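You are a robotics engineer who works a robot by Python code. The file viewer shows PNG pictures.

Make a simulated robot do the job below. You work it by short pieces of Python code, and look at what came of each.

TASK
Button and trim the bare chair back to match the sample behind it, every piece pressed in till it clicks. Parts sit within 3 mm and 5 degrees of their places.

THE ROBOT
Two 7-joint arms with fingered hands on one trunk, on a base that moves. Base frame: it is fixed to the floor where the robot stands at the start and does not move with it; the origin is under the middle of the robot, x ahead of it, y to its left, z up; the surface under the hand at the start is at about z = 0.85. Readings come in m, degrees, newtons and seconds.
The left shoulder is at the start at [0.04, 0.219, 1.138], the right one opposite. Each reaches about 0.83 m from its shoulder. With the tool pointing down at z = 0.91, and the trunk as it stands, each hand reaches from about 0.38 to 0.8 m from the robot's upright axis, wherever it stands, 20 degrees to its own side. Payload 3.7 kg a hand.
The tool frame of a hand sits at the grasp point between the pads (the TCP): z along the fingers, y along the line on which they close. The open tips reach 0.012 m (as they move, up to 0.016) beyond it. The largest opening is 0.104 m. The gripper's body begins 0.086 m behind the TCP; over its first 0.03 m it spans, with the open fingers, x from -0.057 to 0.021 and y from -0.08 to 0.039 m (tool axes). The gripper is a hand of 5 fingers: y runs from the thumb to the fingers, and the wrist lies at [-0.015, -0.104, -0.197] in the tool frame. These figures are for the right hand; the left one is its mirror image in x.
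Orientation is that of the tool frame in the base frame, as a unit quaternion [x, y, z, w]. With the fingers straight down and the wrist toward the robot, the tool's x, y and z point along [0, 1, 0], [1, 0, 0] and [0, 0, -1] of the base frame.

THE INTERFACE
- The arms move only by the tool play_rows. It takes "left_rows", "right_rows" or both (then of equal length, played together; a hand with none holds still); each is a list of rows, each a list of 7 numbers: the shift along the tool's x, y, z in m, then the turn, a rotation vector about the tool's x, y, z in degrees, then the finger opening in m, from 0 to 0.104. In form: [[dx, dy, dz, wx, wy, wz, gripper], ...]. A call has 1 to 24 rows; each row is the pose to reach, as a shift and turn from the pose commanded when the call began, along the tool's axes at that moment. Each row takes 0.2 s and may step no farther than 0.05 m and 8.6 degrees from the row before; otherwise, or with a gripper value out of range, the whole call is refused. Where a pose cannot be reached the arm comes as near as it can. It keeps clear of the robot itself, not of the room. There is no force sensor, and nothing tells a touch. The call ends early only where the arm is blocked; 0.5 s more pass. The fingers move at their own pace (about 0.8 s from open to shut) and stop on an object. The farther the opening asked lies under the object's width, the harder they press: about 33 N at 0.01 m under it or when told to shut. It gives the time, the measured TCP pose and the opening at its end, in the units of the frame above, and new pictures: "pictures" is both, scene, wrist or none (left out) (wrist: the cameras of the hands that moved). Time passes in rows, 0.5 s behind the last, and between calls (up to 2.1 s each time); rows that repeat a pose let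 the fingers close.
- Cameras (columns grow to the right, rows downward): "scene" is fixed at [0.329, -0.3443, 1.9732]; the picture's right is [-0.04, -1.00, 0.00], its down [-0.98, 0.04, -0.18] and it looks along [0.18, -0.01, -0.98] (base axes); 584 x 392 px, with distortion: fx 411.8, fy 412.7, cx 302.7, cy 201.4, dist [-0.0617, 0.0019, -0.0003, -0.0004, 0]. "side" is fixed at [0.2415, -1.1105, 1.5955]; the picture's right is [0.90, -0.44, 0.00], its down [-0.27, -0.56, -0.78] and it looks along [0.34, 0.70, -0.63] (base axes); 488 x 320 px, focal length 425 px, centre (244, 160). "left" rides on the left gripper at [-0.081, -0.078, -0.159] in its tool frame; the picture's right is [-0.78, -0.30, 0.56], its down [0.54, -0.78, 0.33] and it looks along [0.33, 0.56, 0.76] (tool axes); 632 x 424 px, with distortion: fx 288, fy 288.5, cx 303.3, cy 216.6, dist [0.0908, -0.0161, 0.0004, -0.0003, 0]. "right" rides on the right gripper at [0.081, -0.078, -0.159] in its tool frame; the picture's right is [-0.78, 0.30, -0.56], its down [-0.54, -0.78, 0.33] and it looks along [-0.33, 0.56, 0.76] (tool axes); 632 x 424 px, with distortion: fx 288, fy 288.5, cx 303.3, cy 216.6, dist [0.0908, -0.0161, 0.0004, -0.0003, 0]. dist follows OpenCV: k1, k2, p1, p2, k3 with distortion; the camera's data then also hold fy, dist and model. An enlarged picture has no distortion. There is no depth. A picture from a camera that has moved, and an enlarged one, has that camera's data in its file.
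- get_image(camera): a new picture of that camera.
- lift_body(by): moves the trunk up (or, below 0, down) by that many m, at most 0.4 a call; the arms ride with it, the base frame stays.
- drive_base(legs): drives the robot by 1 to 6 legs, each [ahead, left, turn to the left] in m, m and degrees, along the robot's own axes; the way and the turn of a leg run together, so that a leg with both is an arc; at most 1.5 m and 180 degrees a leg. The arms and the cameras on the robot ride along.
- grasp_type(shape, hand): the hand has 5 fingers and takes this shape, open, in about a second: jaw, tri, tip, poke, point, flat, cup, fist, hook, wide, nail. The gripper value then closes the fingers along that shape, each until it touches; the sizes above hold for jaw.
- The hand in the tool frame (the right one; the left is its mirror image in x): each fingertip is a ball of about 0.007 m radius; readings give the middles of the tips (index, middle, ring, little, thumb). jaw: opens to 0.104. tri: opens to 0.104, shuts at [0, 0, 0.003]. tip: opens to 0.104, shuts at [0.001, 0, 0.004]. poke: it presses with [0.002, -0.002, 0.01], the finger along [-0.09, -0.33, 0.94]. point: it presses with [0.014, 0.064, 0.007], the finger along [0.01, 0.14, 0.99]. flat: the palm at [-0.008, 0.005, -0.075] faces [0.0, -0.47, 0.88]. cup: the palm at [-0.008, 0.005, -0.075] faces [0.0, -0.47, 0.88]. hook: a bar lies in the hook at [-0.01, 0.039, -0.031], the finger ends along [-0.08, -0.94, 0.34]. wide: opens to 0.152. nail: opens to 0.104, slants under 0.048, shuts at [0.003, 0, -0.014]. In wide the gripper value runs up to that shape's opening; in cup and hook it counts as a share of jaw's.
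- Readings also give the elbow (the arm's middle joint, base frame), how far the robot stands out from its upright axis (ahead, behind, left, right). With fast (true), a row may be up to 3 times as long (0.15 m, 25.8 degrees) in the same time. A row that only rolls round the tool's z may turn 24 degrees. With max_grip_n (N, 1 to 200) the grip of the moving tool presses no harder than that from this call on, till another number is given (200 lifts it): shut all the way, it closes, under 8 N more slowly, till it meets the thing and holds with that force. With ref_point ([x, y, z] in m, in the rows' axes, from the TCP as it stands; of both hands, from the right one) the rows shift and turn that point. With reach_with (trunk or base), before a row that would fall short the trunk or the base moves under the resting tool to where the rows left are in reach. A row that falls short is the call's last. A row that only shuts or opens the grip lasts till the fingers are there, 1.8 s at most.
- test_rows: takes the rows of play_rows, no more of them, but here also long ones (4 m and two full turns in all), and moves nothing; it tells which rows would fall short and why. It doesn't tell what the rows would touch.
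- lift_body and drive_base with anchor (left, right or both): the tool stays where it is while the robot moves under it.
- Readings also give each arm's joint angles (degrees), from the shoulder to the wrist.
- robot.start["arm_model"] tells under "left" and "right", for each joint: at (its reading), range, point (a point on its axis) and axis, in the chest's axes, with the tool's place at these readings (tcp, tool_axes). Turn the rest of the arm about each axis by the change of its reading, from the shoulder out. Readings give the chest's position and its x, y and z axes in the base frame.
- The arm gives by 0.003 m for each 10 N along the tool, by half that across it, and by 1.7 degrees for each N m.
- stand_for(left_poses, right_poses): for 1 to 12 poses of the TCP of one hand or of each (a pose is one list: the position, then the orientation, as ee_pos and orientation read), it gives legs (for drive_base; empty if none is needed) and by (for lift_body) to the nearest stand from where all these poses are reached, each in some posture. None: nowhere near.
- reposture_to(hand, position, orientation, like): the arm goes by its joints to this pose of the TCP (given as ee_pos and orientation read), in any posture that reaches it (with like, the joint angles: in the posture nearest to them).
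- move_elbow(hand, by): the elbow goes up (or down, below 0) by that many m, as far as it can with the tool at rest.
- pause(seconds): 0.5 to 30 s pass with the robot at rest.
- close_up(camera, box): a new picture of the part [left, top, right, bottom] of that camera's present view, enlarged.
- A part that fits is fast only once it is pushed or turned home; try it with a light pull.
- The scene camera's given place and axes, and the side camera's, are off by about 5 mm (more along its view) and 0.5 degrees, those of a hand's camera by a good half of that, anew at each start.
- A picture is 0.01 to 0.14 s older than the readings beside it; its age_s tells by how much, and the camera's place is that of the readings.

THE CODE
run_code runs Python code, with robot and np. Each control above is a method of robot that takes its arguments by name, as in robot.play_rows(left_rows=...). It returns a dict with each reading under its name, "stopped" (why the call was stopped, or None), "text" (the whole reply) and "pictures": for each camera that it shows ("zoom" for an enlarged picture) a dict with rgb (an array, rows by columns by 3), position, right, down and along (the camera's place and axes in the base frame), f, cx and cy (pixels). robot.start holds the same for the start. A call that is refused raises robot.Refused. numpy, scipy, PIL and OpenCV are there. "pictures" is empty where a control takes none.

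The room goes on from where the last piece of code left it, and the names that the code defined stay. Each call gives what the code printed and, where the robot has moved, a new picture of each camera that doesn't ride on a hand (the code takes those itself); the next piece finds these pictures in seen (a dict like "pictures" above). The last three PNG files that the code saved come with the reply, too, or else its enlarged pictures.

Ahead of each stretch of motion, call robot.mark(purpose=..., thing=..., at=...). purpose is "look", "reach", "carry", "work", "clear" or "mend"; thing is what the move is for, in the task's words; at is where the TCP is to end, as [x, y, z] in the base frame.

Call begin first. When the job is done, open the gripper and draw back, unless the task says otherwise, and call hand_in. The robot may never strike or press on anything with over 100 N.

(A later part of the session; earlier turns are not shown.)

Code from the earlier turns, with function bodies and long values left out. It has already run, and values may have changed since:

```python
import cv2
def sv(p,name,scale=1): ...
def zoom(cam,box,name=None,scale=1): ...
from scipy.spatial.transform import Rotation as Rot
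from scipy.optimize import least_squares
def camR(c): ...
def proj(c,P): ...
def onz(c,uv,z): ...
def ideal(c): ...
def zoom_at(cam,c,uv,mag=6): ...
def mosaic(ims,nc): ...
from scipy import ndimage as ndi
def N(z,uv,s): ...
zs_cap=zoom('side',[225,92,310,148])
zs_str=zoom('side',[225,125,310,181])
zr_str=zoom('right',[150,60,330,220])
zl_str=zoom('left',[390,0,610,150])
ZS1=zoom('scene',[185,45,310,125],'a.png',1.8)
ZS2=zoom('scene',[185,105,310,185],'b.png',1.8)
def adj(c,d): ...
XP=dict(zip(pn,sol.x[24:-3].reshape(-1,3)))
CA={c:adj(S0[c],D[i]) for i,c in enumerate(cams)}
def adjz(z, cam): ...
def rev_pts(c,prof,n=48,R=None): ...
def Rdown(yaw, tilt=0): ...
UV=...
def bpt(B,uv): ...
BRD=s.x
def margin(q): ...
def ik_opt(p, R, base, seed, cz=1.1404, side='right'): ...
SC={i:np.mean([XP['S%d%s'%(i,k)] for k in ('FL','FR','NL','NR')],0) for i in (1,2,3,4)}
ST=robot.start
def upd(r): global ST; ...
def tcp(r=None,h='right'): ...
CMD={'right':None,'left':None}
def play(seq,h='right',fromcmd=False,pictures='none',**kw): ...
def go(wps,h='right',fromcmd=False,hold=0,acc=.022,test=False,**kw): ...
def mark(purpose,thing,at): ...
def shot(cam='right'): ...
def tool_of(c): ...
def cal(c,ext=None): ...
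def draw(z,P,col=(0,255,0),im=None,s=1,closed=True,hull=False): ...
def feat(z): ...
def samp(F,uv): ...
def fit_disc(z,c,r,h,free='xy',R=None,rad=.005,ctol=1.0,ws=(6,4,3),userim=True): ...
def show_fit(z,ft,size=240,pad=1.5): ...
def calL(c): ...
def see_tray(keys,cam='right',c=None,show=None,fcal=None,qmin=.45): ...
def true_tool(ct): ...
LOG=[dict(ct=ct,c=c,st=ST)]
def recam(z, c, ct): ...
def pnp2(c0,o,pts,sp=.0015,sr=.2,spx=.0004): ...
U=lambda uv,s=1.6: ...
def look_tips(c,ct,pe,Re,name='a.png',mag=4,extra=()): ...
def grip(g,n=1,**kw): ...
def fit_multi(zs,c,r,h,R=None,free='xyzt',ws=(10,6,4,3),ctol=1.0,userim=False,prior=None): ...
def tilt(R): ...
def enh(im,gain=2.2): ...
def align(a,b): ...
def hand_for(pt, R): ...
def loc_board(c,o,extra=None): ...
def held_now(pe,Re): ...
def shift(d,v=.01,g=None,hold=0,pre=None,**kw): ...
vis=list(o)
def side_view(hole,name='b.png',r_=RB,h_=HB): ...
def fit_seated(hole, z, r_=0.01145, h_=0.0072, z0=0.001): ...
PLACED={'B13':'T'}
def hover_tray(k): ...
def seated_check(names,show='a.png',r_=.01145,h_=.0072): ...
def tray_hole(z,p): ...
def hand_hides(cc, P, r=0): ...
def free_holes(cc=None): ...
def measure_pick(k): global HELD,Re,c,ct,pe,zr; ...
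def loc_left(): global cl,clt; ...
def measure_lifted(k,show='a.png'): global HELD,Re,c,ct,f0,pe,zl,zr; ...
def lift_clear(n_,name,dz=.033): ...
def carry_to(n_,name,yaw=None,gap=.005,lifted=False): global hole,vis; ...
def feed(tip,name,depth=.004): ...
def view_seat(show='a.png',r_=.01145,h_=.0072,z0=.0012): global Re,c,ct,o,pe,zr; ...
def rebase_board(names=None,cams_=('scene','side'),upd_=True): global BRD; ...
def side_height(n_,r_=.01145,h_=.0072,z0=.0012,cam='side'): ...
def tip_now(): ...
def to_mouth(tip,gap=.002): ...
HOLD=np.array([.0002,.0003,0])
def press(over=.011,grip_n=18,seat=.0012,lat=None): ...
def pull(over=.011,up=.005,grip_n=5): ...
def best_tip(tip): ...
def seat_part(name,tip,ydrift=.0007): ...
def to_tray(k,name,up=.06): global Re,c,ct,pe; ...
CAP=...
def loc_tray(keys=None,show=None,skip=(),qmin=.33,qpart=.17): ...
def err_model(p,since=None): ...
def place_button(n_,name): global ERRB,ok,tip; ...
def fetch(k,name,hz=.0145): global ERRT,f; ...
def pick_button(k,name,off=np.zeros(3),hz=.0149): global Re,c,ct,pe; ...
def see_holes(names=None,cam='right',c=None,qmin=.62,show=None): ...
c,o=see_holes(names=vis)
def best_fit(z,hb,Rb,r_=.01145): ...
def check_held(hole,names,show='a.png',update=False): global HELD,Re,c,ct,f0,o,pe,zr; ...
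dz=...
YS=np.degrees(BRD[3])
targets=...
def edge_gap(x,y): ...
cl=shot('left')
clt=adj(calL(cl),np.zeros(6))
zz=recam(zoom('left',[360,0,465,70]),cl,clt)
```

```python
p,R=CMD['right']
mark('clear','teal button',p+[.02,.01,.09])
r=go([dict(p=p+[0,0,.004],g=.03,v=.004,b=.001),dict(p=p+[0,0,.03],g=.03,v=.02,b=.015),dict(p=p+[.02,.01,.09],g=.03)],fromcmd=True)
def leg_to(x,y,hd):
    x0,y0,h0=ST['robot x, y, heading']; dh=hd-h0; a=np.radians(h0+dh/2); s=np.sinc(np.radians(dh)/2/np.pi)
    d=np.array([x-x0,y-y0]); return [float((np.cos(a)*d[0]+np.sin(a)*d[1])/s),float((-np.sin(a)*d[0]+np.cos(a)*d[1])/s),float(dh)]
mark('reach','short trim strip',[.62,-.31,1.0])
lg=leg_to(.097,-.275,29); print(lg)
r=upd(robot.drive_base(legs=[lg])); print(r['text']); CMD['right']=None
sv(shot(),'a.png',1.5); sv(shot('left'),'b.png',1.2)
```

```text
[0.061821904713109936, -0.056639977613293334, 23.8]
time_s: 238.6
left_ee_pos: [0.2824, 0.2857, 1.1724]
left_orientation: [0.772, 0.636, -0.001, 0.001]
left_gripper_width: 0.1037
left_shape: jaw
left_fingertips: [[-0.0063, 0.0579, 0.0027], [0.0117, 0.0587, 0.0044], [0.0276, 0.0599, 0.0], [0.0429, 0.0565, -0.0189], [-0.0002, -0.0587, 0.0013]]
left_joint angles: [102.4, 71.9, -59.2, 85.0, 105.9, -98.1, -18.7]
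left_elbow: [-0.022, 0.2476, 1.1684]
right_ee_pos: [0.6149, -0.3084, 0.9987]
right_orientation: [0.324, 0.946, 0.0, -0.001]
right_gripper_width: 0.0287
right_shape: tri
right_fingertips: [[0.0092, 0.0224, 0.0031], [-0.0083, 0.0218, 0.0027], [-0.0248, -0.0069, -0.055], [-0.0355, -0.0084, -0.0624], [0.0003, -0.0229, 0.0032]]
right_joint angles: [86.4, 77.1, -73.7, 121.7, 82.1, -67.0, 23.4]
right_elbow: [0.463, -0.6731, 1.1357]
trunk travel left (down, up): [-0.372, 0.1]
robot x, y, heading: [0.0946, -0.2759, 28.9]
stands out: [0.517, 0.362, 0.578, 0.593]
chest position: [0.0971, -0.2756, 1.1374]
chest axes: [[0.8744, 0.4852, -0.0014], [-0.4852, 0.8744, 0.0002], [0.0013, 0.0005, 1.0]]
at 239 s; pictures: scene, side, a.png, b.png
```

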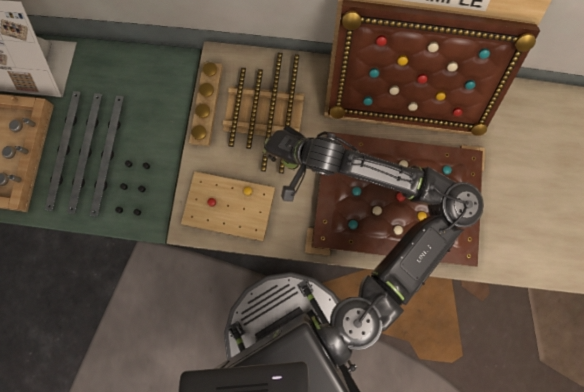

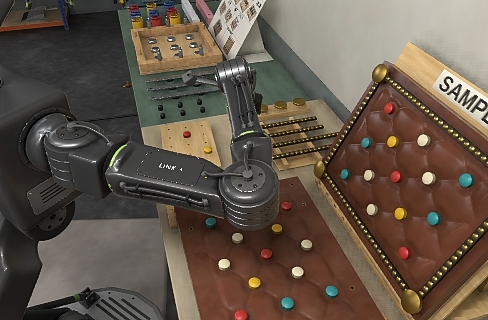

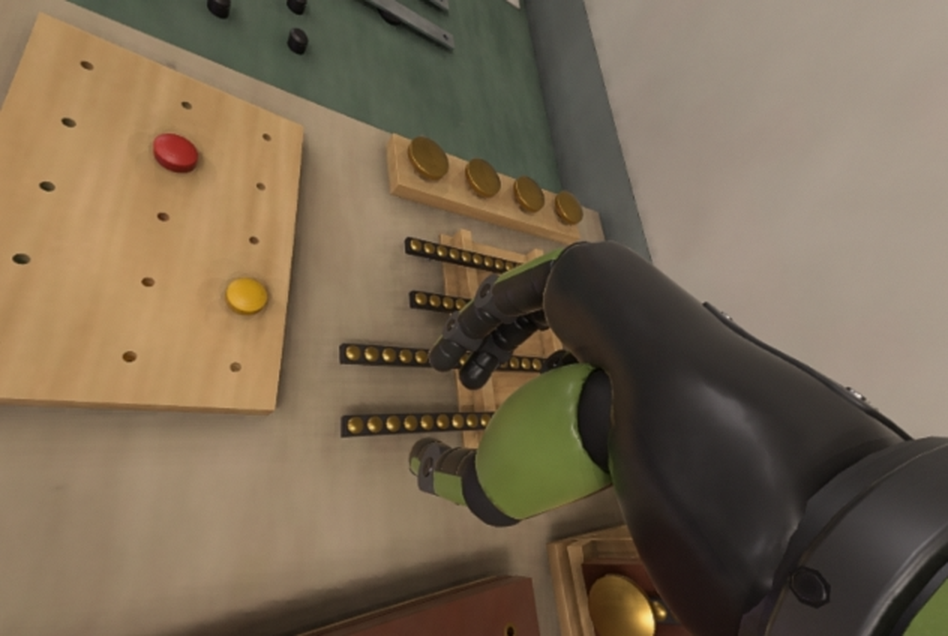

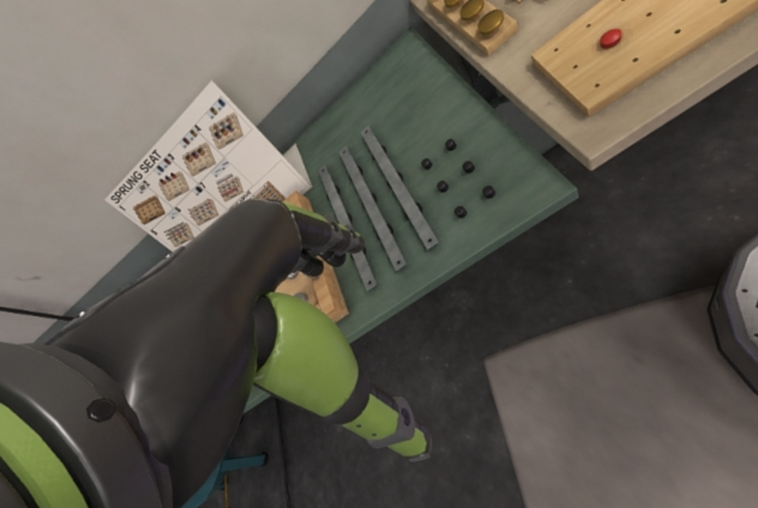

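```python
SP=dict(W=.012,T=.007,rn=.0048,hn=.0025,pitch={18:.01333,26:.0138},L={18:.24,26:.36})
def simg(z):
    if 'S' not in z:
        f=ndi.gaussian_filter(z['rgb'].astype(np.float32),(.7,.7,0)); z['S']=np.log(np.maximum((f[...,0]+f[...,1])/2-.72*f[...,2],0)+8)
    return z['S']
def strip_feats(z,c,R,n,sp,step=.003,hide=None):
    # strip frame: x along, z up, origin at the middle of the top face
    L=sp['L'][n]; W,T=sp['W'],sp['T']; v=R.T@(z['position']-c); P=[];Tn=[];Nn=[];K=[]
    xs=np.arange(-L/2+.002,L/2-.001,step)
    for s in (1,-1):
        near=s*v[1]>W/2
        for x in xs: P.append([x,s*W/2,-T if near else 0]); Tn.append([1,0,0]); Nn.append([0,s,0]); K.append(0)
        near=s*v[0]>L/2
        for y in np.linspace(-W/2+.0015,W/2-.0015,6): P.append([s*L/2,y,-T if near else 0]); Tn.append([0,1,0]); Nn.append([s,0,0]); K.append(1)
    for i in range(n):
        x0=(i-(n-1)/2)*sp['pitch'][n]; w=v-[x0,0,0]; a0=np.arctan2(w[1],w[0])
        for da in np.radians(np.linspace(-100,100,11)):
            a=a0+da; d=np.array([np.cos(a),np.sin(a),0]); P.append(np.array([x0,0,0])+d*sp['rn']); Tn.append([-d[1],d[0],0]); Nn.append(-d); K.append(2)
    P,Tn,Nn,K=map(np.array,(P,Tn,Nn,K)); Pw=c+P@R.T; q=(Pw-z['position'])@np.array(z['along']); ok=q>.03
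    P,Tn,Nn,K,Pw=P[ok],Tn[ok],Nn[ok],K[ok],Pw[ok]; uv=proj(z,Pw); H,Wd=z['rgb'].shape[:2]
    ok=(uv[:,0]>6)&(uv[:,0]<Wd-7)&(uv[:,1]>6)&(uv[:,1]<H-7)
    if hide is not None and ok.any(): ok[ok]&=~hide(Pw[ok])
    P,Tn,Nn,K,Pw,uv=P[ok],Tn[ok],Nn[ok],K[ok],Pw[ok],uv[ok]
    if not len(P): return P,K,uv,uv
    t=proj(z,Pw+Tn@R.T*1e-4)-uv; nn=np.c_[t[:,1],-t[:,0]]; nn/=np.linalg.norm(nn,axis=1)[:,None]
    nn*=np.sign(((proj(z,Pw+Nn@R.T*1e-4)-uv)*nn).sum(1))[:,None]   # points from dark to bright
    return P,K,uv,nn
def dark_edges(z,uv,nn,w):
    ts=np.arange(-w-4,w+4.01,.5); pr=samp(simg(z),uv[:,None,:]+nn[:,None,:]*ts[None,:,None])
    g=ndi.gaussian_filter1d(np.exp(pr*.5),2,axis=1,order=1)*2; g=g*(np.roll(pr,5,axis=1)<np.log(8+24)); g[:,:8]=0; g[:,-8:]=0
    j=np.clip((g*np.exp(-(ts/w)**2/2)).argmax(1),1,len(ts)-2); i=np.arange(len(j)); a,b,c_=g[i,j-1],g[i,j],g[i,j+1]
    off=np.clip(.5*(a-c_)/np.minimum(a-2*b+c_,-1e-9),-1,1); return uv+nn*(ts[j]+off*.5)[:,None],(b>.18)&(j>8)&(j<len(ts)-9)
def fit_strip(zs,c,R,n,sig=(.01,.01,.01,5,5,5),wmm=(1.5,.8,.5),sp=None,hides=None,pivot=0.):
    # sig: prior in the strip's axes about the pivot (m, m, m, roll, pitch, yaw degrees)
    sp=sp or SP; c0,R0=c.copy(),R.copy(); x=np.zeros(6); sg=np.r_[sig[:3],np.radians(sig[3:])]
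    def un(x):
        R2=R0@Rot.from_rotvec(x[3:]).as_matrix(); pv=np.array([pivot,0,0]); return c0+R0@(pv+x[:3])-R2@pv,R2
    for wm in wmm:
        c,R=un(x); dat=[]
        for iz,z in enumerate(zs):
            P,K,uv,nn=strip_feats(z,c,R,n,sp,hide=None if hides is None else hides[iz])
            if len(P)<3: continue
            s=z['f']/np.median((c+P@R.T-z['position'])@np.array(z['along'])); E,ok=dark_edges(z,uv,nn,max(2.,wm*1e-3*s)); dat.append((z,P[ok],E[ok],nn[ok],K[ok],len(P)))
        def f(x):
            c,R=un(x); return np.concatenate([((proj(z,c+P@R.T)-E)*nn).sum(1) for z,P,E,nn,K,_ in dat if len(P)]+[x/sg*4])
        def loss(q):
            a=np.vstack([np.log1p(q),1/(1+q),-1/(1+q)**2]); a[0,-6:]=q[-6:]; a[1,-6:]=1; a[2,-6:]=0; return a
        s=least_squares(f,x,loss=loss,f_scale=1.,x_scale=np.r_[[1e-4]*3,[1e-3]*3]); x=s.x
    c,R=un(x); e=s.fun[:-6]; inl=np.abs(e)<1.5
    return dict(c=c,R=R,x=x,dat=dat,e=e,q=inl.sum()/sum(d[5] for d in dat),rms=np.sqrt(np.mean(e[inl]**2)),n=n,K=np.concatenate([d[4] for d in dat]))
def show_strip(ft,iz=0,s=1.5,gain=1.3):
    z,P,E,nn,K,_=ft['dat'][iz]; im=cv2.resize(enh(z['rgb'],gain),None,fx=s,fy=s,interpolation=cv2.INTER_CUBIC)
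    uv=proj(z,ft['c']+P@ft['R'].T); e=((uv-E)*nn).sum(1)
    for a,b in zip(uv,e): cv2.circle(im,tuple(np.round((a+.5)*s-.5).astype(int).tolist()),1,(0,255,0) if abs(b)<1.5 else (255,0,255),-1)
    return im
def Rz(a): return Rot.from_euler('z',a,degrees=True).as_matrix()
STR={}
for i in (1,2,3,4):
    d=(XP['S%dFL'%i]+XP['S%dFR'%i]-XP['S%dNL'%i]-XP['S%dNR'%i])/2; STR[i]=[SC[i].copy(),Rz(np.degrees(np.arctan2(d[1],d[0]))),18 if i<3 else 26]; print(i,np.linalg.norm(d),np.degrees(np.arctan2(d[1],d[0])))
for z,pts in ((ZS1,[(492,227),(634,243),(798,102),(939,118)]),(ZS2,[(390,340),(538,357),(661,546),(812,564)])):
    for i,uv in enumerate(pts): print(i+1,(STR[i+1][1].T@(onz(ideal(CA['scene']),N(z,uv,1.8),.8755)[0]-SC[i+1])*1000).round(1),end=' ')
    print()
```

```text
1 0.2414357759655475 -9.042461809501042
2 0.24115944425662014 -9.020515385110325
3 0.36058205745903166 -8.979269885889995
4 0.36063927650296795 -9.015554651733467
1 [112.9   0.4   0.8] 2 [112.8   0.2   0.8] 3 [ 1.726e+02 -1.000e-01  8.000e-01] 4 [172.4   0.2   0.8] 
1 [-112.9    0.3    0.8] 2 [-1.129e+02  1.000e-01  8.000e-01] 3 [-172.6   -0.     0.8] 4 [-172.7   -0.5    0.8]
at 239 s; pictures: none, as the robot has not moved
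```

```python
SP['pitch']={18:.01328,26:.01381}; SP['L']={18:.2405,26:.3602}
zsA=[adjz(zs_cap,'side'),adjz(zs_str,'side'),adjz(ZS1,'scene'),adjz(ZS2,'scene'),adjz(zr_str,'right'),adjz(zl_str,'left')]
def cost(sp):
    tot=0
    for i in (1,2,3,4):
        ft=fit_strip(zsA,STR[i][0],STR[i][1],STR[i][2],sig=(.003,.003,.003,.01,.01,1),wmm=(1.2,.8),sp=sp); tot+=np.log1p(ft['e']**2).mean()
    return tot/4
for key,vals in (('W',(.0116,.012,.0124,.0128)),('T',(.006,.0065,.007,.0075,.008)),('rn',(.0044,.0046,.0048,.005))):
    cs=[cost({**SP,key:v}) for v in vals]; print(key,np.round(cs,3)); SP[key]=vals[int(np.argmin(cs))]
for i in (1,2,3,4):
    ft=fit_strip(zsA,STR[i][0],STR[i][1],STR[i][2],sig=(.003,.003,.003,.01,.01,1),wmm=(1.2,.8,.6)); print(i,(ft['x'][:3]*1000).round(2),np.degrees(ft['x'][3:]).round(3),round(ft['q'],2),round(ft['rms'],2),ft['c'].round(4)); STR[i][:2]=[ft['c'],ft['R']]
    if i==3: sv(show_strip(ft,len(ft['dat'])-1),'a.png')
z=zsA[1]; im=cv2.resize(enh(z['rgb'],1.3),None,fx=2.4,fy=2.4,interpolation=cv2.INTER_CUBIC)
for i in (1,2,3,4):
    c_,R_,n=STR[i]; px=-.09 if n==18 else -.12
    for h_ in (.012,): im=draw(z,rev_pts(c_+R_@[px,0,-SP['T']],[(.0022,-h_)]),im=im,s=2.4)
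sv(im,'b.png'); print(SP)
```

```text
W [0.476 0.434 0.39  0.359]
T [0.316 0.32  0.359 0.408 0.427]
rn [0.382 0.365 0.316 0.271]
1 [-0.1   0.33 -0.28] [ 0.    -0.     0.079] 0.83 0.54 [ 0.8169 -0.1771  0.8744]
2 [-0.13  0.07 -0.13] [ 0.    -0.001  0.067] 0.83 0.52 [ 0.8091 -0.2265  0.8746]
3 [-0.17 -0.31 -0.07] [-0.    -0.001 -0.001] 0.8 0.6 [ 0.8012 -0.2759  0.8746]
4 [-0.14 -0.2  -0.08] [-0.    -0.001  0.037] 0.77 0.63 [ 0.7934 -0.3252  0.8746]
{'W': 0.0128, 'T': 0.006, 'rn': 0.005, 'hn': 0.0025, 'pitch': {18: 0.01328, 26: 0.01381}, 'L': {18: 0.2405, 26: 0.3602}}
at 239 s; pictures: a.png, b.png
```

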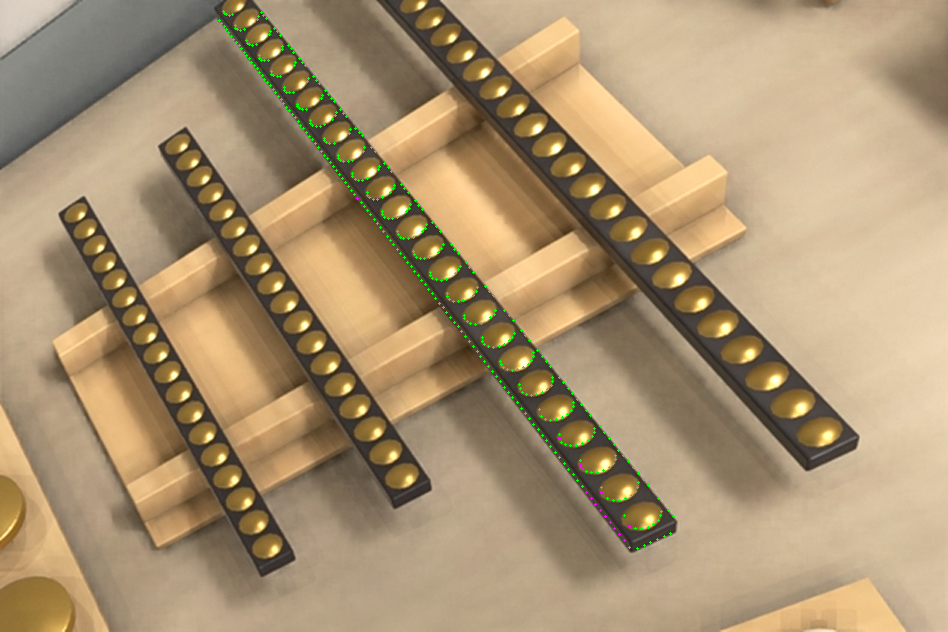

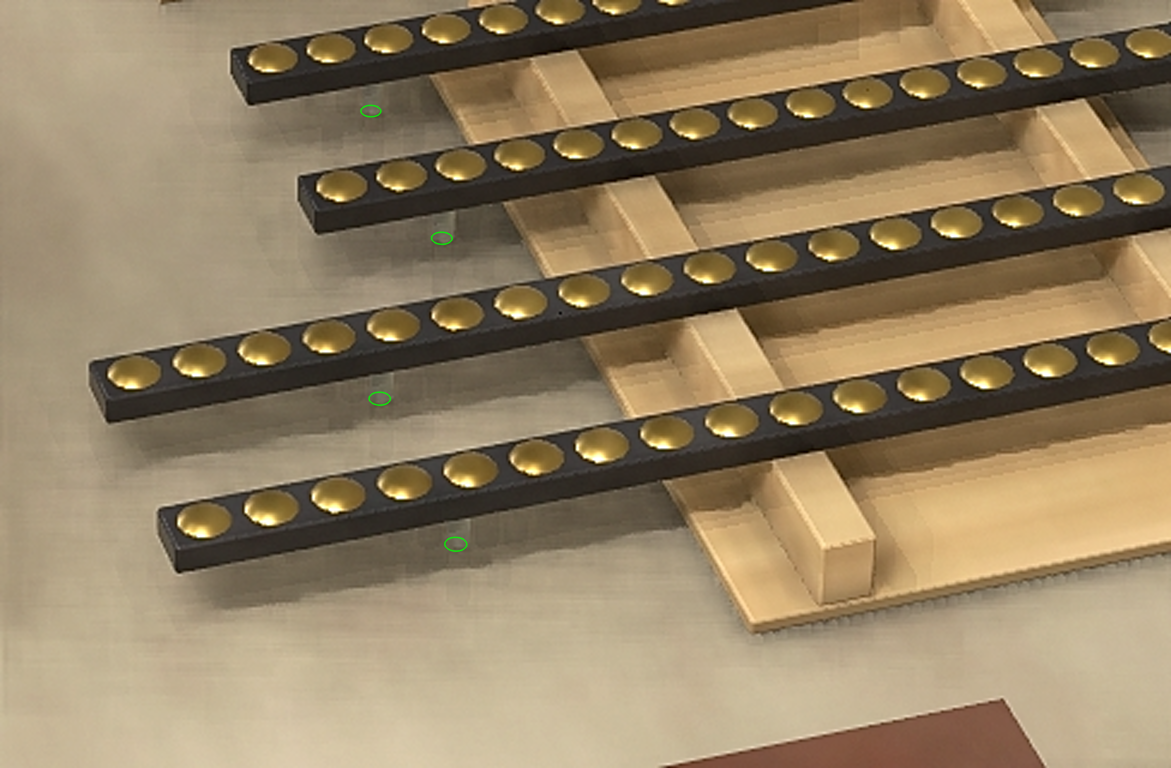

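```python
SP['W']=.0129; SP['T']=.006; SP['rn']=.005; SPIN=.012
HPOLY=np.array([(283,232),(325,178),(372,160),(415,160),(632,290),(632,424),(440,424),(400,330),(335,345),(275,322),(272,296),(318,300),(330,270),(305,272)],np.float32)
def hider(cfull,m=3):
    def h(P):
        uv=proj(cfull,P); return np.array([cv2.pointPolygonTest(HPOLY,(float(a),float(b)),True)>-m for a,b in uv])
    return h
def tiles(c,cc,boxes): return [recam(zoom('right',b),c,cc) for b in boxes]
RACK=[1,2,3,4]
def loc_rack(ids,boxes=((90,130,300,271),(120,270,330,411),(270,280,480,421)),show='a.png'):
    c=shot(); cc=adj(cal(c),np.array([0,.001,.001,0,0,0])); zs=tiles(c,cc,boxes); hd=hider(cc,6); d=np.zeros(6)
    fe=[(z,STR[i][0]+P@STR[i][1].T,nn) for z in zs for i in ids for P,K,uv,nn in [strip_feats(z,STR[i][0],STR[i][1],STR[i][2],SP,hide=hd)] if len(P)>3]
    best=(-1e9,)
    for dx in np.arange(-.005,.0051,.0005):
        for dy in np.arange(-.005,.0051,.0005):
            s_=0
            for z,Pw,nn in fe:
                uv=proj(z,Pw-[dx,dy,0]); s_+=np.clip(samp(simg(z),(uv+2.5*nn)[None])-samp(simg(z),(uv-2.5*nn)[None]),-.8,.8).sum()
            if s_>best[0]: best=(s_,dx,dy)
    d[:2]=best[1:]
    for wm in (1.2,.8,.5):
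        dat=[]
        for z in zs:
            za=adj(z,d); za['S']=simg(z)
            for i in ids:
                P,K,uv,nn=strip_feats(za,STR[i][0],STR[i][1],STR[i][2],SP,hide=hd)
                if len(P)<3: continue
                Pw=STR[i][0]+P@STR[i][1].T; s=z['f']/np.median((Pw-z['position'])@np.array(z['along'])); E,ok=dark_edges(za,uv,nn,max(2.,wm*1e-3*s)); dat.append((z,Pw[ok],E[ok],nn[ok]))
        def f(d): return np.concatenate([((proj(adj(z,d),Pw)-E)*nn).sum(1) for z,Pw,E,nn in dat if len(Pw)]+[4*d/np.r_[[.002]*3,[np.radians(.2)]*3]])
        def loss(q):
            a=np.vstack([np.log1p(q),1/(1+q),-1/(1+q)**2]); a[0,-6:]=q[-6:]; a[1,-6:]=1; a[2,-6:]=0; return a
        s=least_squares(f,d,loss=loss,x_scale=np.r_[[1e-4]*3,[1e-3]*3]); d=s.x
    e=s.fun[:-6]; ct=adj(cc,d); pe,Re=true_tool(ct); LOG.append(dict(ct=ct,c=c,st=ST,cmd=CMD['right']))
    print('rack pts',len(e),'inl %.2f'%(np.abs(e)<1.5).mean(),'camcorr',(d[:3]*1000).round(1),np.degrees(d[3:]).round(2),'err mm',((pe-CMD['right'][0])*1000).round(2),'deg',Rot.from_matrix(Re@CMD['right'][1].T).as_rotvec(degrees=True).round(2),'read',((tcp()[0]-pe)*1000).round(1))
    if show:
        im=cv2.resize(c['rgb'].astype(np.uint8),None,fx=1.7,fy=1.7,interpolation=cv2.INTER_CUBIC); Pw=np.vstack([d_[1] for d_ in dat])
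        for a,b in zip(proj(ct,Pw),e): cv2.circle(im,tuple(np.round((a+.5)*1.7-.5).astype(int).tolist()),0,(0,255,0) if abs(b)<1.5 else (255,0,255),-1)
        sv(im,show)
    return c,ct,pe,Re
def syaw(i): return np.degrees(np.arctan2(STR[i][1][1,0],STR[i][1][0,0]))
tgt=STR[1][0]+[0,0,.026]; Rs=Rdown(syaw(1)+90)
p,R=tool_of(shot()); p=(p+tcp()[0])/2; CMD['right']=(p,R)
wps=[dict(p=tgt+[-.01,-.005,.05],R=Rs,g=.027,b=.035),dict(p=tgt+[0,0,.006],v=.018,b=.003),dict(p=tgt,v=.004)]
print(go(wps,fromcmd=True,test=True)['text'])
mark('reach','short trim strip',STR[1][0]+[0,0,.0055])
r=go(wps,fromcmd=True,hold=2); print(r['time_s'],r['right_joint angles'],r['right_elbow'])
c,ct,pe,Re=loc_rack([1,2,3,4]); print((STR[1][1].T@(pe-STR[1][0])*1000).round(2))
```

```text
every row is in reach
right fingertips at the last pose, as now bent (base frame): [[0.81, -0.152, 0.896], [0.828, -0.155, 0.897], [0.839, -0.186, 0.955], [0.85, -0.188, 0.962], [0.812, -0.197, 0.897]]
241.8 [81.4, 26.0, -69.4, 28.7, 101.8, -68.7, -56.5] [0.552, -0.4079, 1.097]
rack pts 551 inl 0.81 camcorr [ 0.1  0.3 -0.3] [ 0.04  0.05 -0.08] err mm [-0.84  2.18  1.07] deg [0.02 0.23 0.03] read [-0.3  0.  -1.4]
[-1.17  2.03 27.07]
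at 242 s; pictures: scene, side, a.png
```

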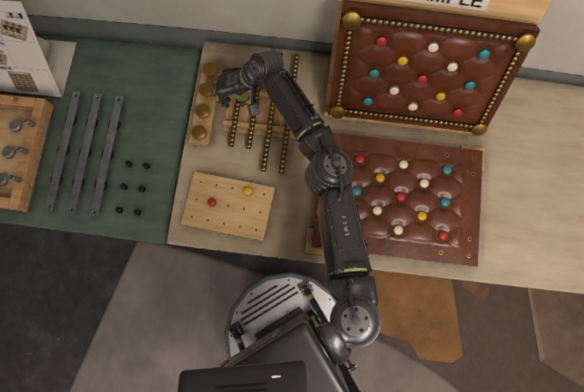

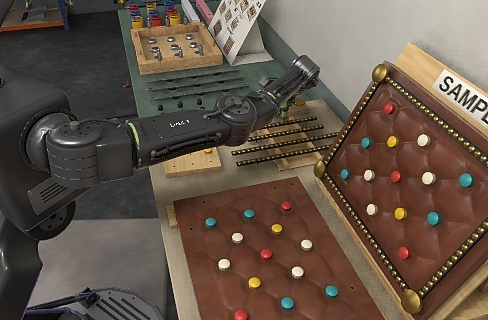

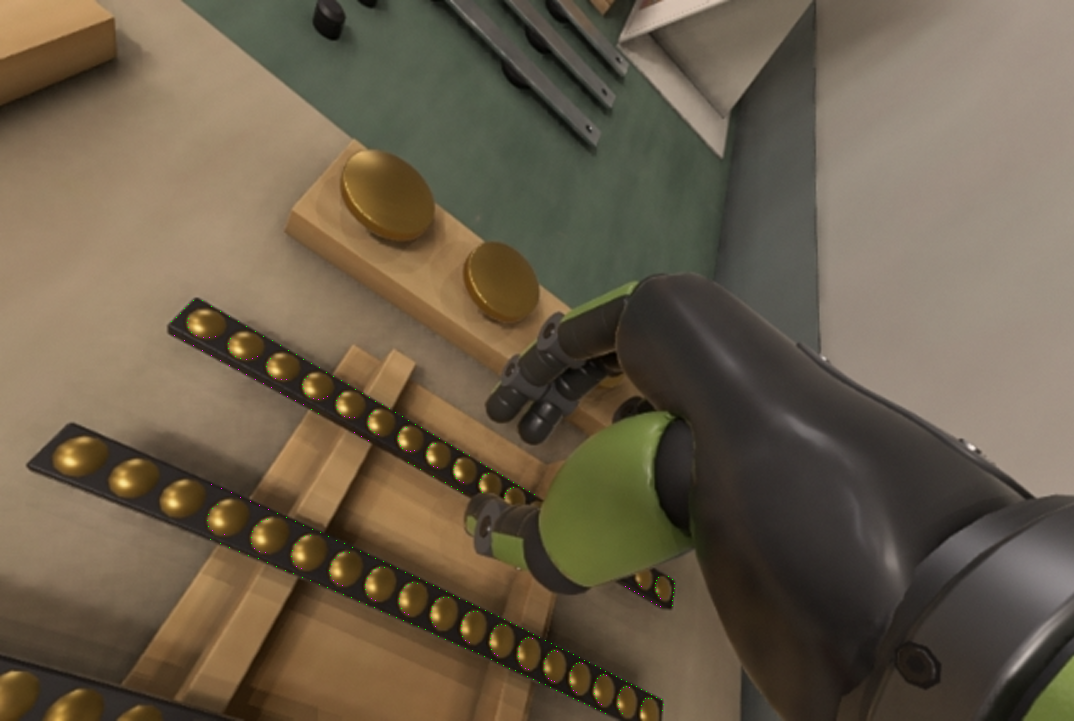

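```python
def strip_tiles(c,ct,cs,Rs,n,xs=None,mag=4.5):
    L=SP['L'][n]; out=[]; last=None
    for x in (xs if xs is not None else np.linspace(-L/2+.012,L/2-.012,13)):
        P=cs+Rs@[x,0,0]; q=(P-ct['position'])@camR(ct)
        if q[2]<.05: continue
        uv=proj(ct,P)[0]
        if not(5<uv[0]<627 and 5<uv[1]<419) or hider(ct,-4)(P[None])[0]: continue
        if any(((40<proj(z,P)[0])&(proj(z,P)[0]<np.array(z['rgb'].shape[1::-1])-40)).all() for z in out): continue
        out.append(recam(zoom_at('right',c,uv+np.sign(np.array([290,270])-uv)*[35,15]*(abs(uv[0]-290)>60),mag),c,ct))
    return out
zs1=strip_tiles(c,ct,*STR[1]); zs2=strip_tiles(c,ct,*STR[2]); print(len(zs1),len(zs2)); hd=hider(ct,4)
def cost(sp):
    tot=0
    for i,zs in ((1,zs1),(2,zs2)):
        ft=fit_strip(zs,STR[i][0],STR[i][1],18,sig=(.003,.003,.003,.01,.01,1),wmm=(.8,.5),sp=sp,hides=[hd]*len(zs)); tot+=np.log1p(ft['e']**2).mean()
    return tot/2
for rep in range(2):
  for key,dv in (('T',.0003),('W',.00015),('rn',.0001)):
    vals=SP[key]+dv*np.arange(-2,3); cs=[cost({**SP,key:v}) for v in vals]; SP[key]=float(vals[int(np.argmin(cs))]); print(key,SP[key],np.round(cs,3))
for i,zs in ((1,zs1),(2,zs2)):
    for sig in ((.003,.003,.003,.01,.01,1),(.01,.01,.01,5,5,5)):
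        ft=fit_strip(zs,STR[i][0],STR[i][1],18,sig=sig,wmm=(.8,.5,.4),hides=[hd]*len(zs)); print(i,(ft['x'][:3]*1000).round(2),np.degrees(ft['x'][3:]).round(2),round(ft['q'],2),round(ft['rms'],2))
    if i==1: sv(mosaic([show_strip(ft,j,1.) for j in range(len(ft['dat']))],2),'a.png')
```

```text
4 5
T 0.0066 [0.709 0.76  0.796 0.747 0.672]
W 0.0132 [0.996 0.886 0.672 0.479 0.435]
rn 0.005 [0.448 0.458 0.435 0.51  0.517]
T 0.0066 [0.509 0.469 0.435 0.44  0.505]
W 0.0132 [0.672 0.479 0.435 0.569 0.733]
rn 0.005 [0.448 0.458 0.435 0.51  0.517]
1 [ 0.04 -0.26  0.2 ] [ 0.    0.   -0.06] 0.74 0.54
1 [ 0.07 -0.33  0.23] [ 1.2   0.03 -0.05] 0.74 0.53
2 [0.06 0.08 0.03] [ 0.    0.   -0.06] 0.78 0.59
2 [ 0.03 -0.    0.11] [ 1.31  0.04 -0.05] 0.78 0.47
at 242 s; pictures: a.png
```

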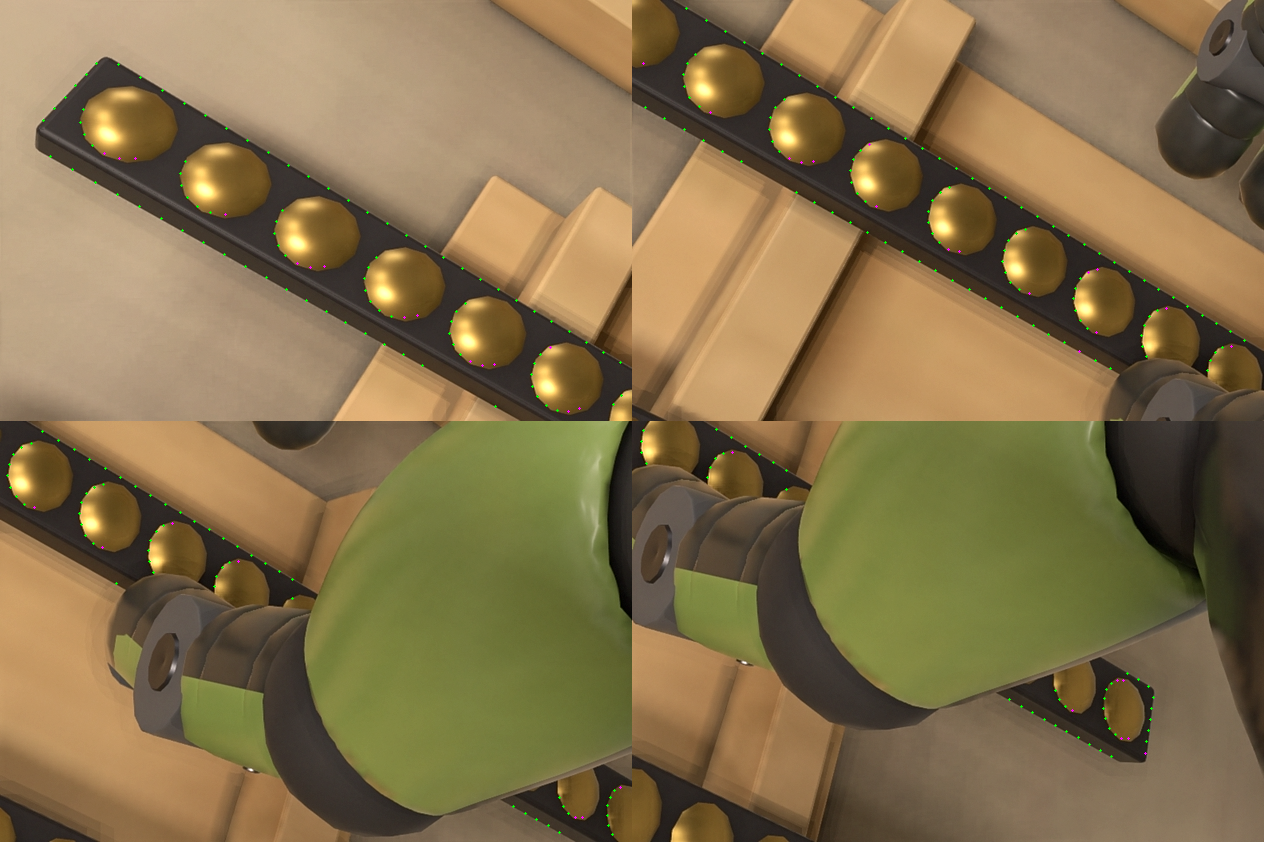

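```python
SHZ=.0055
def fit_held_strip(cs,Rs,n,sig=(.004,.004,.003,4,3,3),show='a.png',extra=(),coarse_=True):
    zs=strip_tiles(c,ct,cs,Rs,n); hd=hider(ct,4); hides=[hd]*len(zs)+[None]*len(extra); zs=zs+list(extra)
    if coarse_:
        fe=[(z,P,nn) for z,h in zip(zs,hides) for P,K,uv,nn in [strip_feats(z,cs,Rs,n,SP,hide=h)] if len(P)>3]; best=(-1e9,)
        def score(x):
            R2=Rs@Rot.from_rotvec([0,x[3],x[2]]).as_matrix(); c2=cs+Rs@[x[0],x[1],0]; s_=0
            for z,P,nn in fe:
                uv=proj(z,c2+P@R2.T); s_+=np.clip(samp(simg(z),(uv+4*nn)[None])-samp(simg(z),(uv-4*nn)[None]),-.8,.8).sum()
            return s_,c2,R2
        g=[(0,dy,np.radians(a),0) for dy in np.arange(-.004,.0041,.0005) for a in np.arange(-3,3.01,.25)]; x=max(g,key=lambda x:score(x)[0])
        g=[(dx,x[1]+dy,x[2]+np.radians(a),np.radians(b)) for dx in np.arange(-.003,.0031,.00075) for dy in (-.0005,0,.0005) for a in np.arange(-.75,.76,.25) for b in (-1.5,-.75,0,.75,1.5)]; x=max(g,key=lambda x:score(x)[0])
        _,cs,Rs=score(x)
    ft=fit_strip(zs,cs,Rs,n,sig=sig,wmm=(1.2,.8,.5,.4),hides=hides)
    if show: sv(mosaic([cv2.resize(show_strip(ft,j,1.),(632,421)) for j in range(min(6,len(ft['dat'])))],2),show,.85)
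    return ft
def eul(R): return Rot.from_matrix(R).as_euler('ZYX',degrees=True)[::-1].round(2)  # roll,pitch,yaw
def pick_strip(i,name,xoff=0.):
    global c,ct,pe,Re,HS
    cs,Rs,n=STR[i]; tgt=cs+Rs@[xoff,0,SHZ]-Re@HOLD; p,R=CMD['right']; e=tgt-pe; print('to go',(e*1000).round(2))
    dR=align(Re[:,2],np.array([0,0,-1.])); dR=Rz(syaw(i)+90-np.degrees(np.arctan2((dR@Re)[1,1],(dR@Re)[0,1])))@dR
    mark('reach',name,tgt)
    r=go([dict(p=p+e*[1,1,.4],R=dR@R,v=.006,b=.003),dict(p=p+e,g=.024,v=.005)],fromcmd=True,hold=1)
    p,R=CMD['right']; r=play([(p,R,0.)]*2,fromcmd=True,max_grip_n=12); print('closed',r['time_s'],r['right_fingertips'])
    c,ct,pe,Re=loc_rack([j for j in RACK if j!=i],show=None) if len(RACK)>1 else loc_free()
    ft=fit_held_strip(cs,Rs,n); HS=dict(c=Re.T@(ft['c']-pe),R=Re.T@ft['R'],n=n)
    print('in hand',(HS['c']*1000).round(2),'moved',(Rs.T@(ft['c']-cs)*1000).round(2),'rpy',eul(Rs.T@ft['R']),'q',round(ft['q'],2),round(ft['rms'],2)); RACK.remove(i); return ft
ft=pick_strip(1,'short trim strip')
```

```text
to go [  0.99  -2.51 -21.57]
closed 244.4 [[0.0091, 0.0116, 0.0038], [-0.009, 0.0107, 0.0043], [-0.0243, -0.007, -0.0595], [-0.0364, -0.0084, -0.0643], [0.0006, -0.012, 0.0034]]
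rack pts 319 inl 0.87 camcorr [ 0.2 -0.5  1.1] [-0.06  0.04 -0.03] err mm [-0.63  2.17  1.16] deg [-0.07 -0.    0.04] read [ 1.   0.3 -0.9]
in hand [0.21 0.37 5.21] moved [0.22 0.08 0.38] rpy [-0.15  0.08 -0.88] q 0.69 0.52
at 244 s; pictures: scene, side, a.png
```

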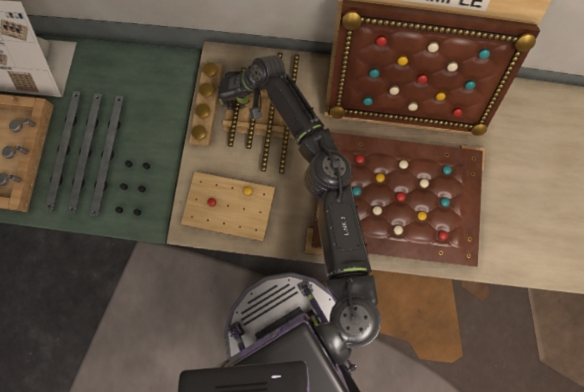

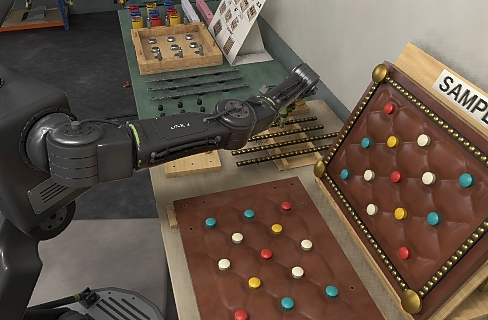

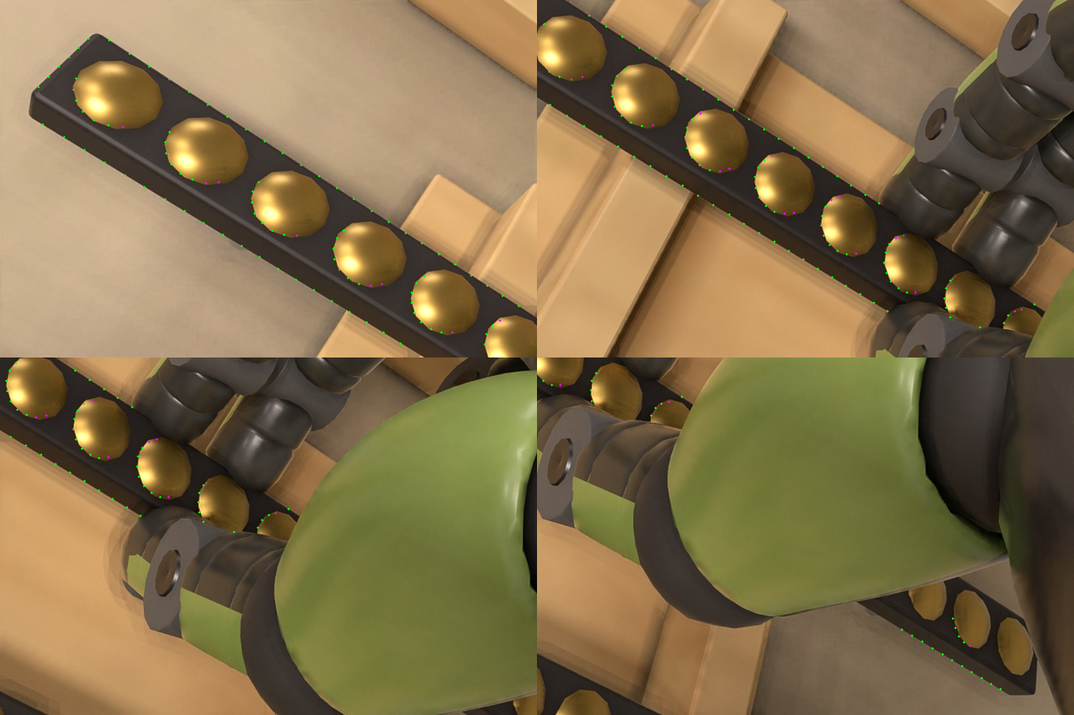

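```python
SIDE={'L':('LN','LF'),'R':('RN','RF'),'F':('FR','FL'),'N':('NR','NL')}
def side_pose(sd,Rref):
    a,b=[bpt(BRD,UV[k]) for k in SIDE[sd]]; d=b-a; d/=np.linalg.norm(d)
    if d@Rref[:,0]<0: d=-d; a,b=b,a
    return (a+b)/2,Rz(np.degrees(np.arctan2(d[1],d[0]))),(a,b)
TIPZ=SP['T']+SPIN
ROLLB=Rot.from_euler('x',-1.2,degrees=True).as_matrix()
def hand_for_strip(sd,gap,yaw):
    m,Rs,_=side_pose(sd,Rdown(yaw)@HS['R']); Rh=Rs@HS['R'].T
    return m+[0,0,TIPZ+gap]-Rh@HS['c'],Rh
def frm_board(u,v,z): return bpt(BRD,(u,v))*[1,1,0]+[0,0,z]
def check_strip(sd,show='a.png',extra=(),coarse_=True,names=None):
    global c,o,ct,pe,Re,ft,HS,vis
    vis=names or free_holes(); c,o=see_holes(names=vis); ct,pe,Re=loc_board(c,o); cs,Rs=pe+Re@HS['c'],Re@HS['R']
    ft=fit_held_strip(cs,Rs,HS['n'],sig=(.003,.003,.0015,3,3,3),show=show,extra=extra,coarse_=coarse_); m,Rt,(a,b)=side_pose(sd,Rs); px=np.linalg.norm(b-a)/2
    tips=[ft['c']+ft['R']@[s*px,0,-TIPZ] for s in (-1,1)]
    print(list(o),'moved in hand',(Rs.T@(ft['c']-cs)*1000).round(2),eul(Rs.T@ft['R']),'q',round(ft['q'],2),round(ft['rms'],2))
    print(' rpy vs seat',eul(Rt.T@ft['R']),'tips-holes (along,across,up)',[(Rt.T@(t-h)*1000).round(2).tolist() for t,h in zip(tips,(a,b))])
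    HS.update(c=Re.T@(ft['c']-pe),R=Re.T@ft['R']); return tips,(a,b)
ph,Rh=hand_for_strip('L',.006,YS+90); p,R=CMD['right']; ERRS=np.array([.001,.001,.0015])
wps=[dict(p=p+[0,0,.012],v=.008,b=.003),dict(p=p+[-.005,0,.075],v=.03,b=.035),dict(p=frm_board(.04,.33,.96),v=.04,b=.06),dict(p=ph-ERRS+[0,.003,.04],R=Rh,v=.04,b=.03),dict(p=ph-ERRS+[0,0,.006],v=.018,b=.002),dict(p=ph-ERRS,v=.0035)]
print(go(wps,fromcmd=True,test=True)['text'])
mark('carry','short trim strip',ph)
r=go(wps,fromcmd=True,hold=2,acc=.016); print(r['time_s'],r['right_joint angles'])
tips,hs=check_strip('L'); sv(c,'b.png',1.5)
```

```text
every row is in reach
right fingertips at the last pose, as now bent (base frame): [[0.555, -0.412, 0.913], [0.572, -0.415, 0.913], [0.585, -0.436, 0.976], [0.596, -0.438, 0.982], [0.56, -0.437, 0.914]]
248.8 [68.7, 100.9, -75.4, 121.1, 113.7, -52.1, -41.8]
loc n=3 rms 0.95 camcorr [-0.9 -1.6  2.5] err mm [-0.39 -0.61  4.02] deg [0.24 0.16 0.15]
['CNL', 'B31', 'B51'] moved in hand [ 0.3  -0.14 -0.11] [0.09 0.03 0.35] q 0.68 0.54
 rpy vs seat [0.3  0.23 0.5 ] tips-holes (along,across,up) [[-0.91, -2.62, 8.77], [-0.92, -1.06, 8.06]]
at 249 s; pictures: scene, side, a.png, b.png
```

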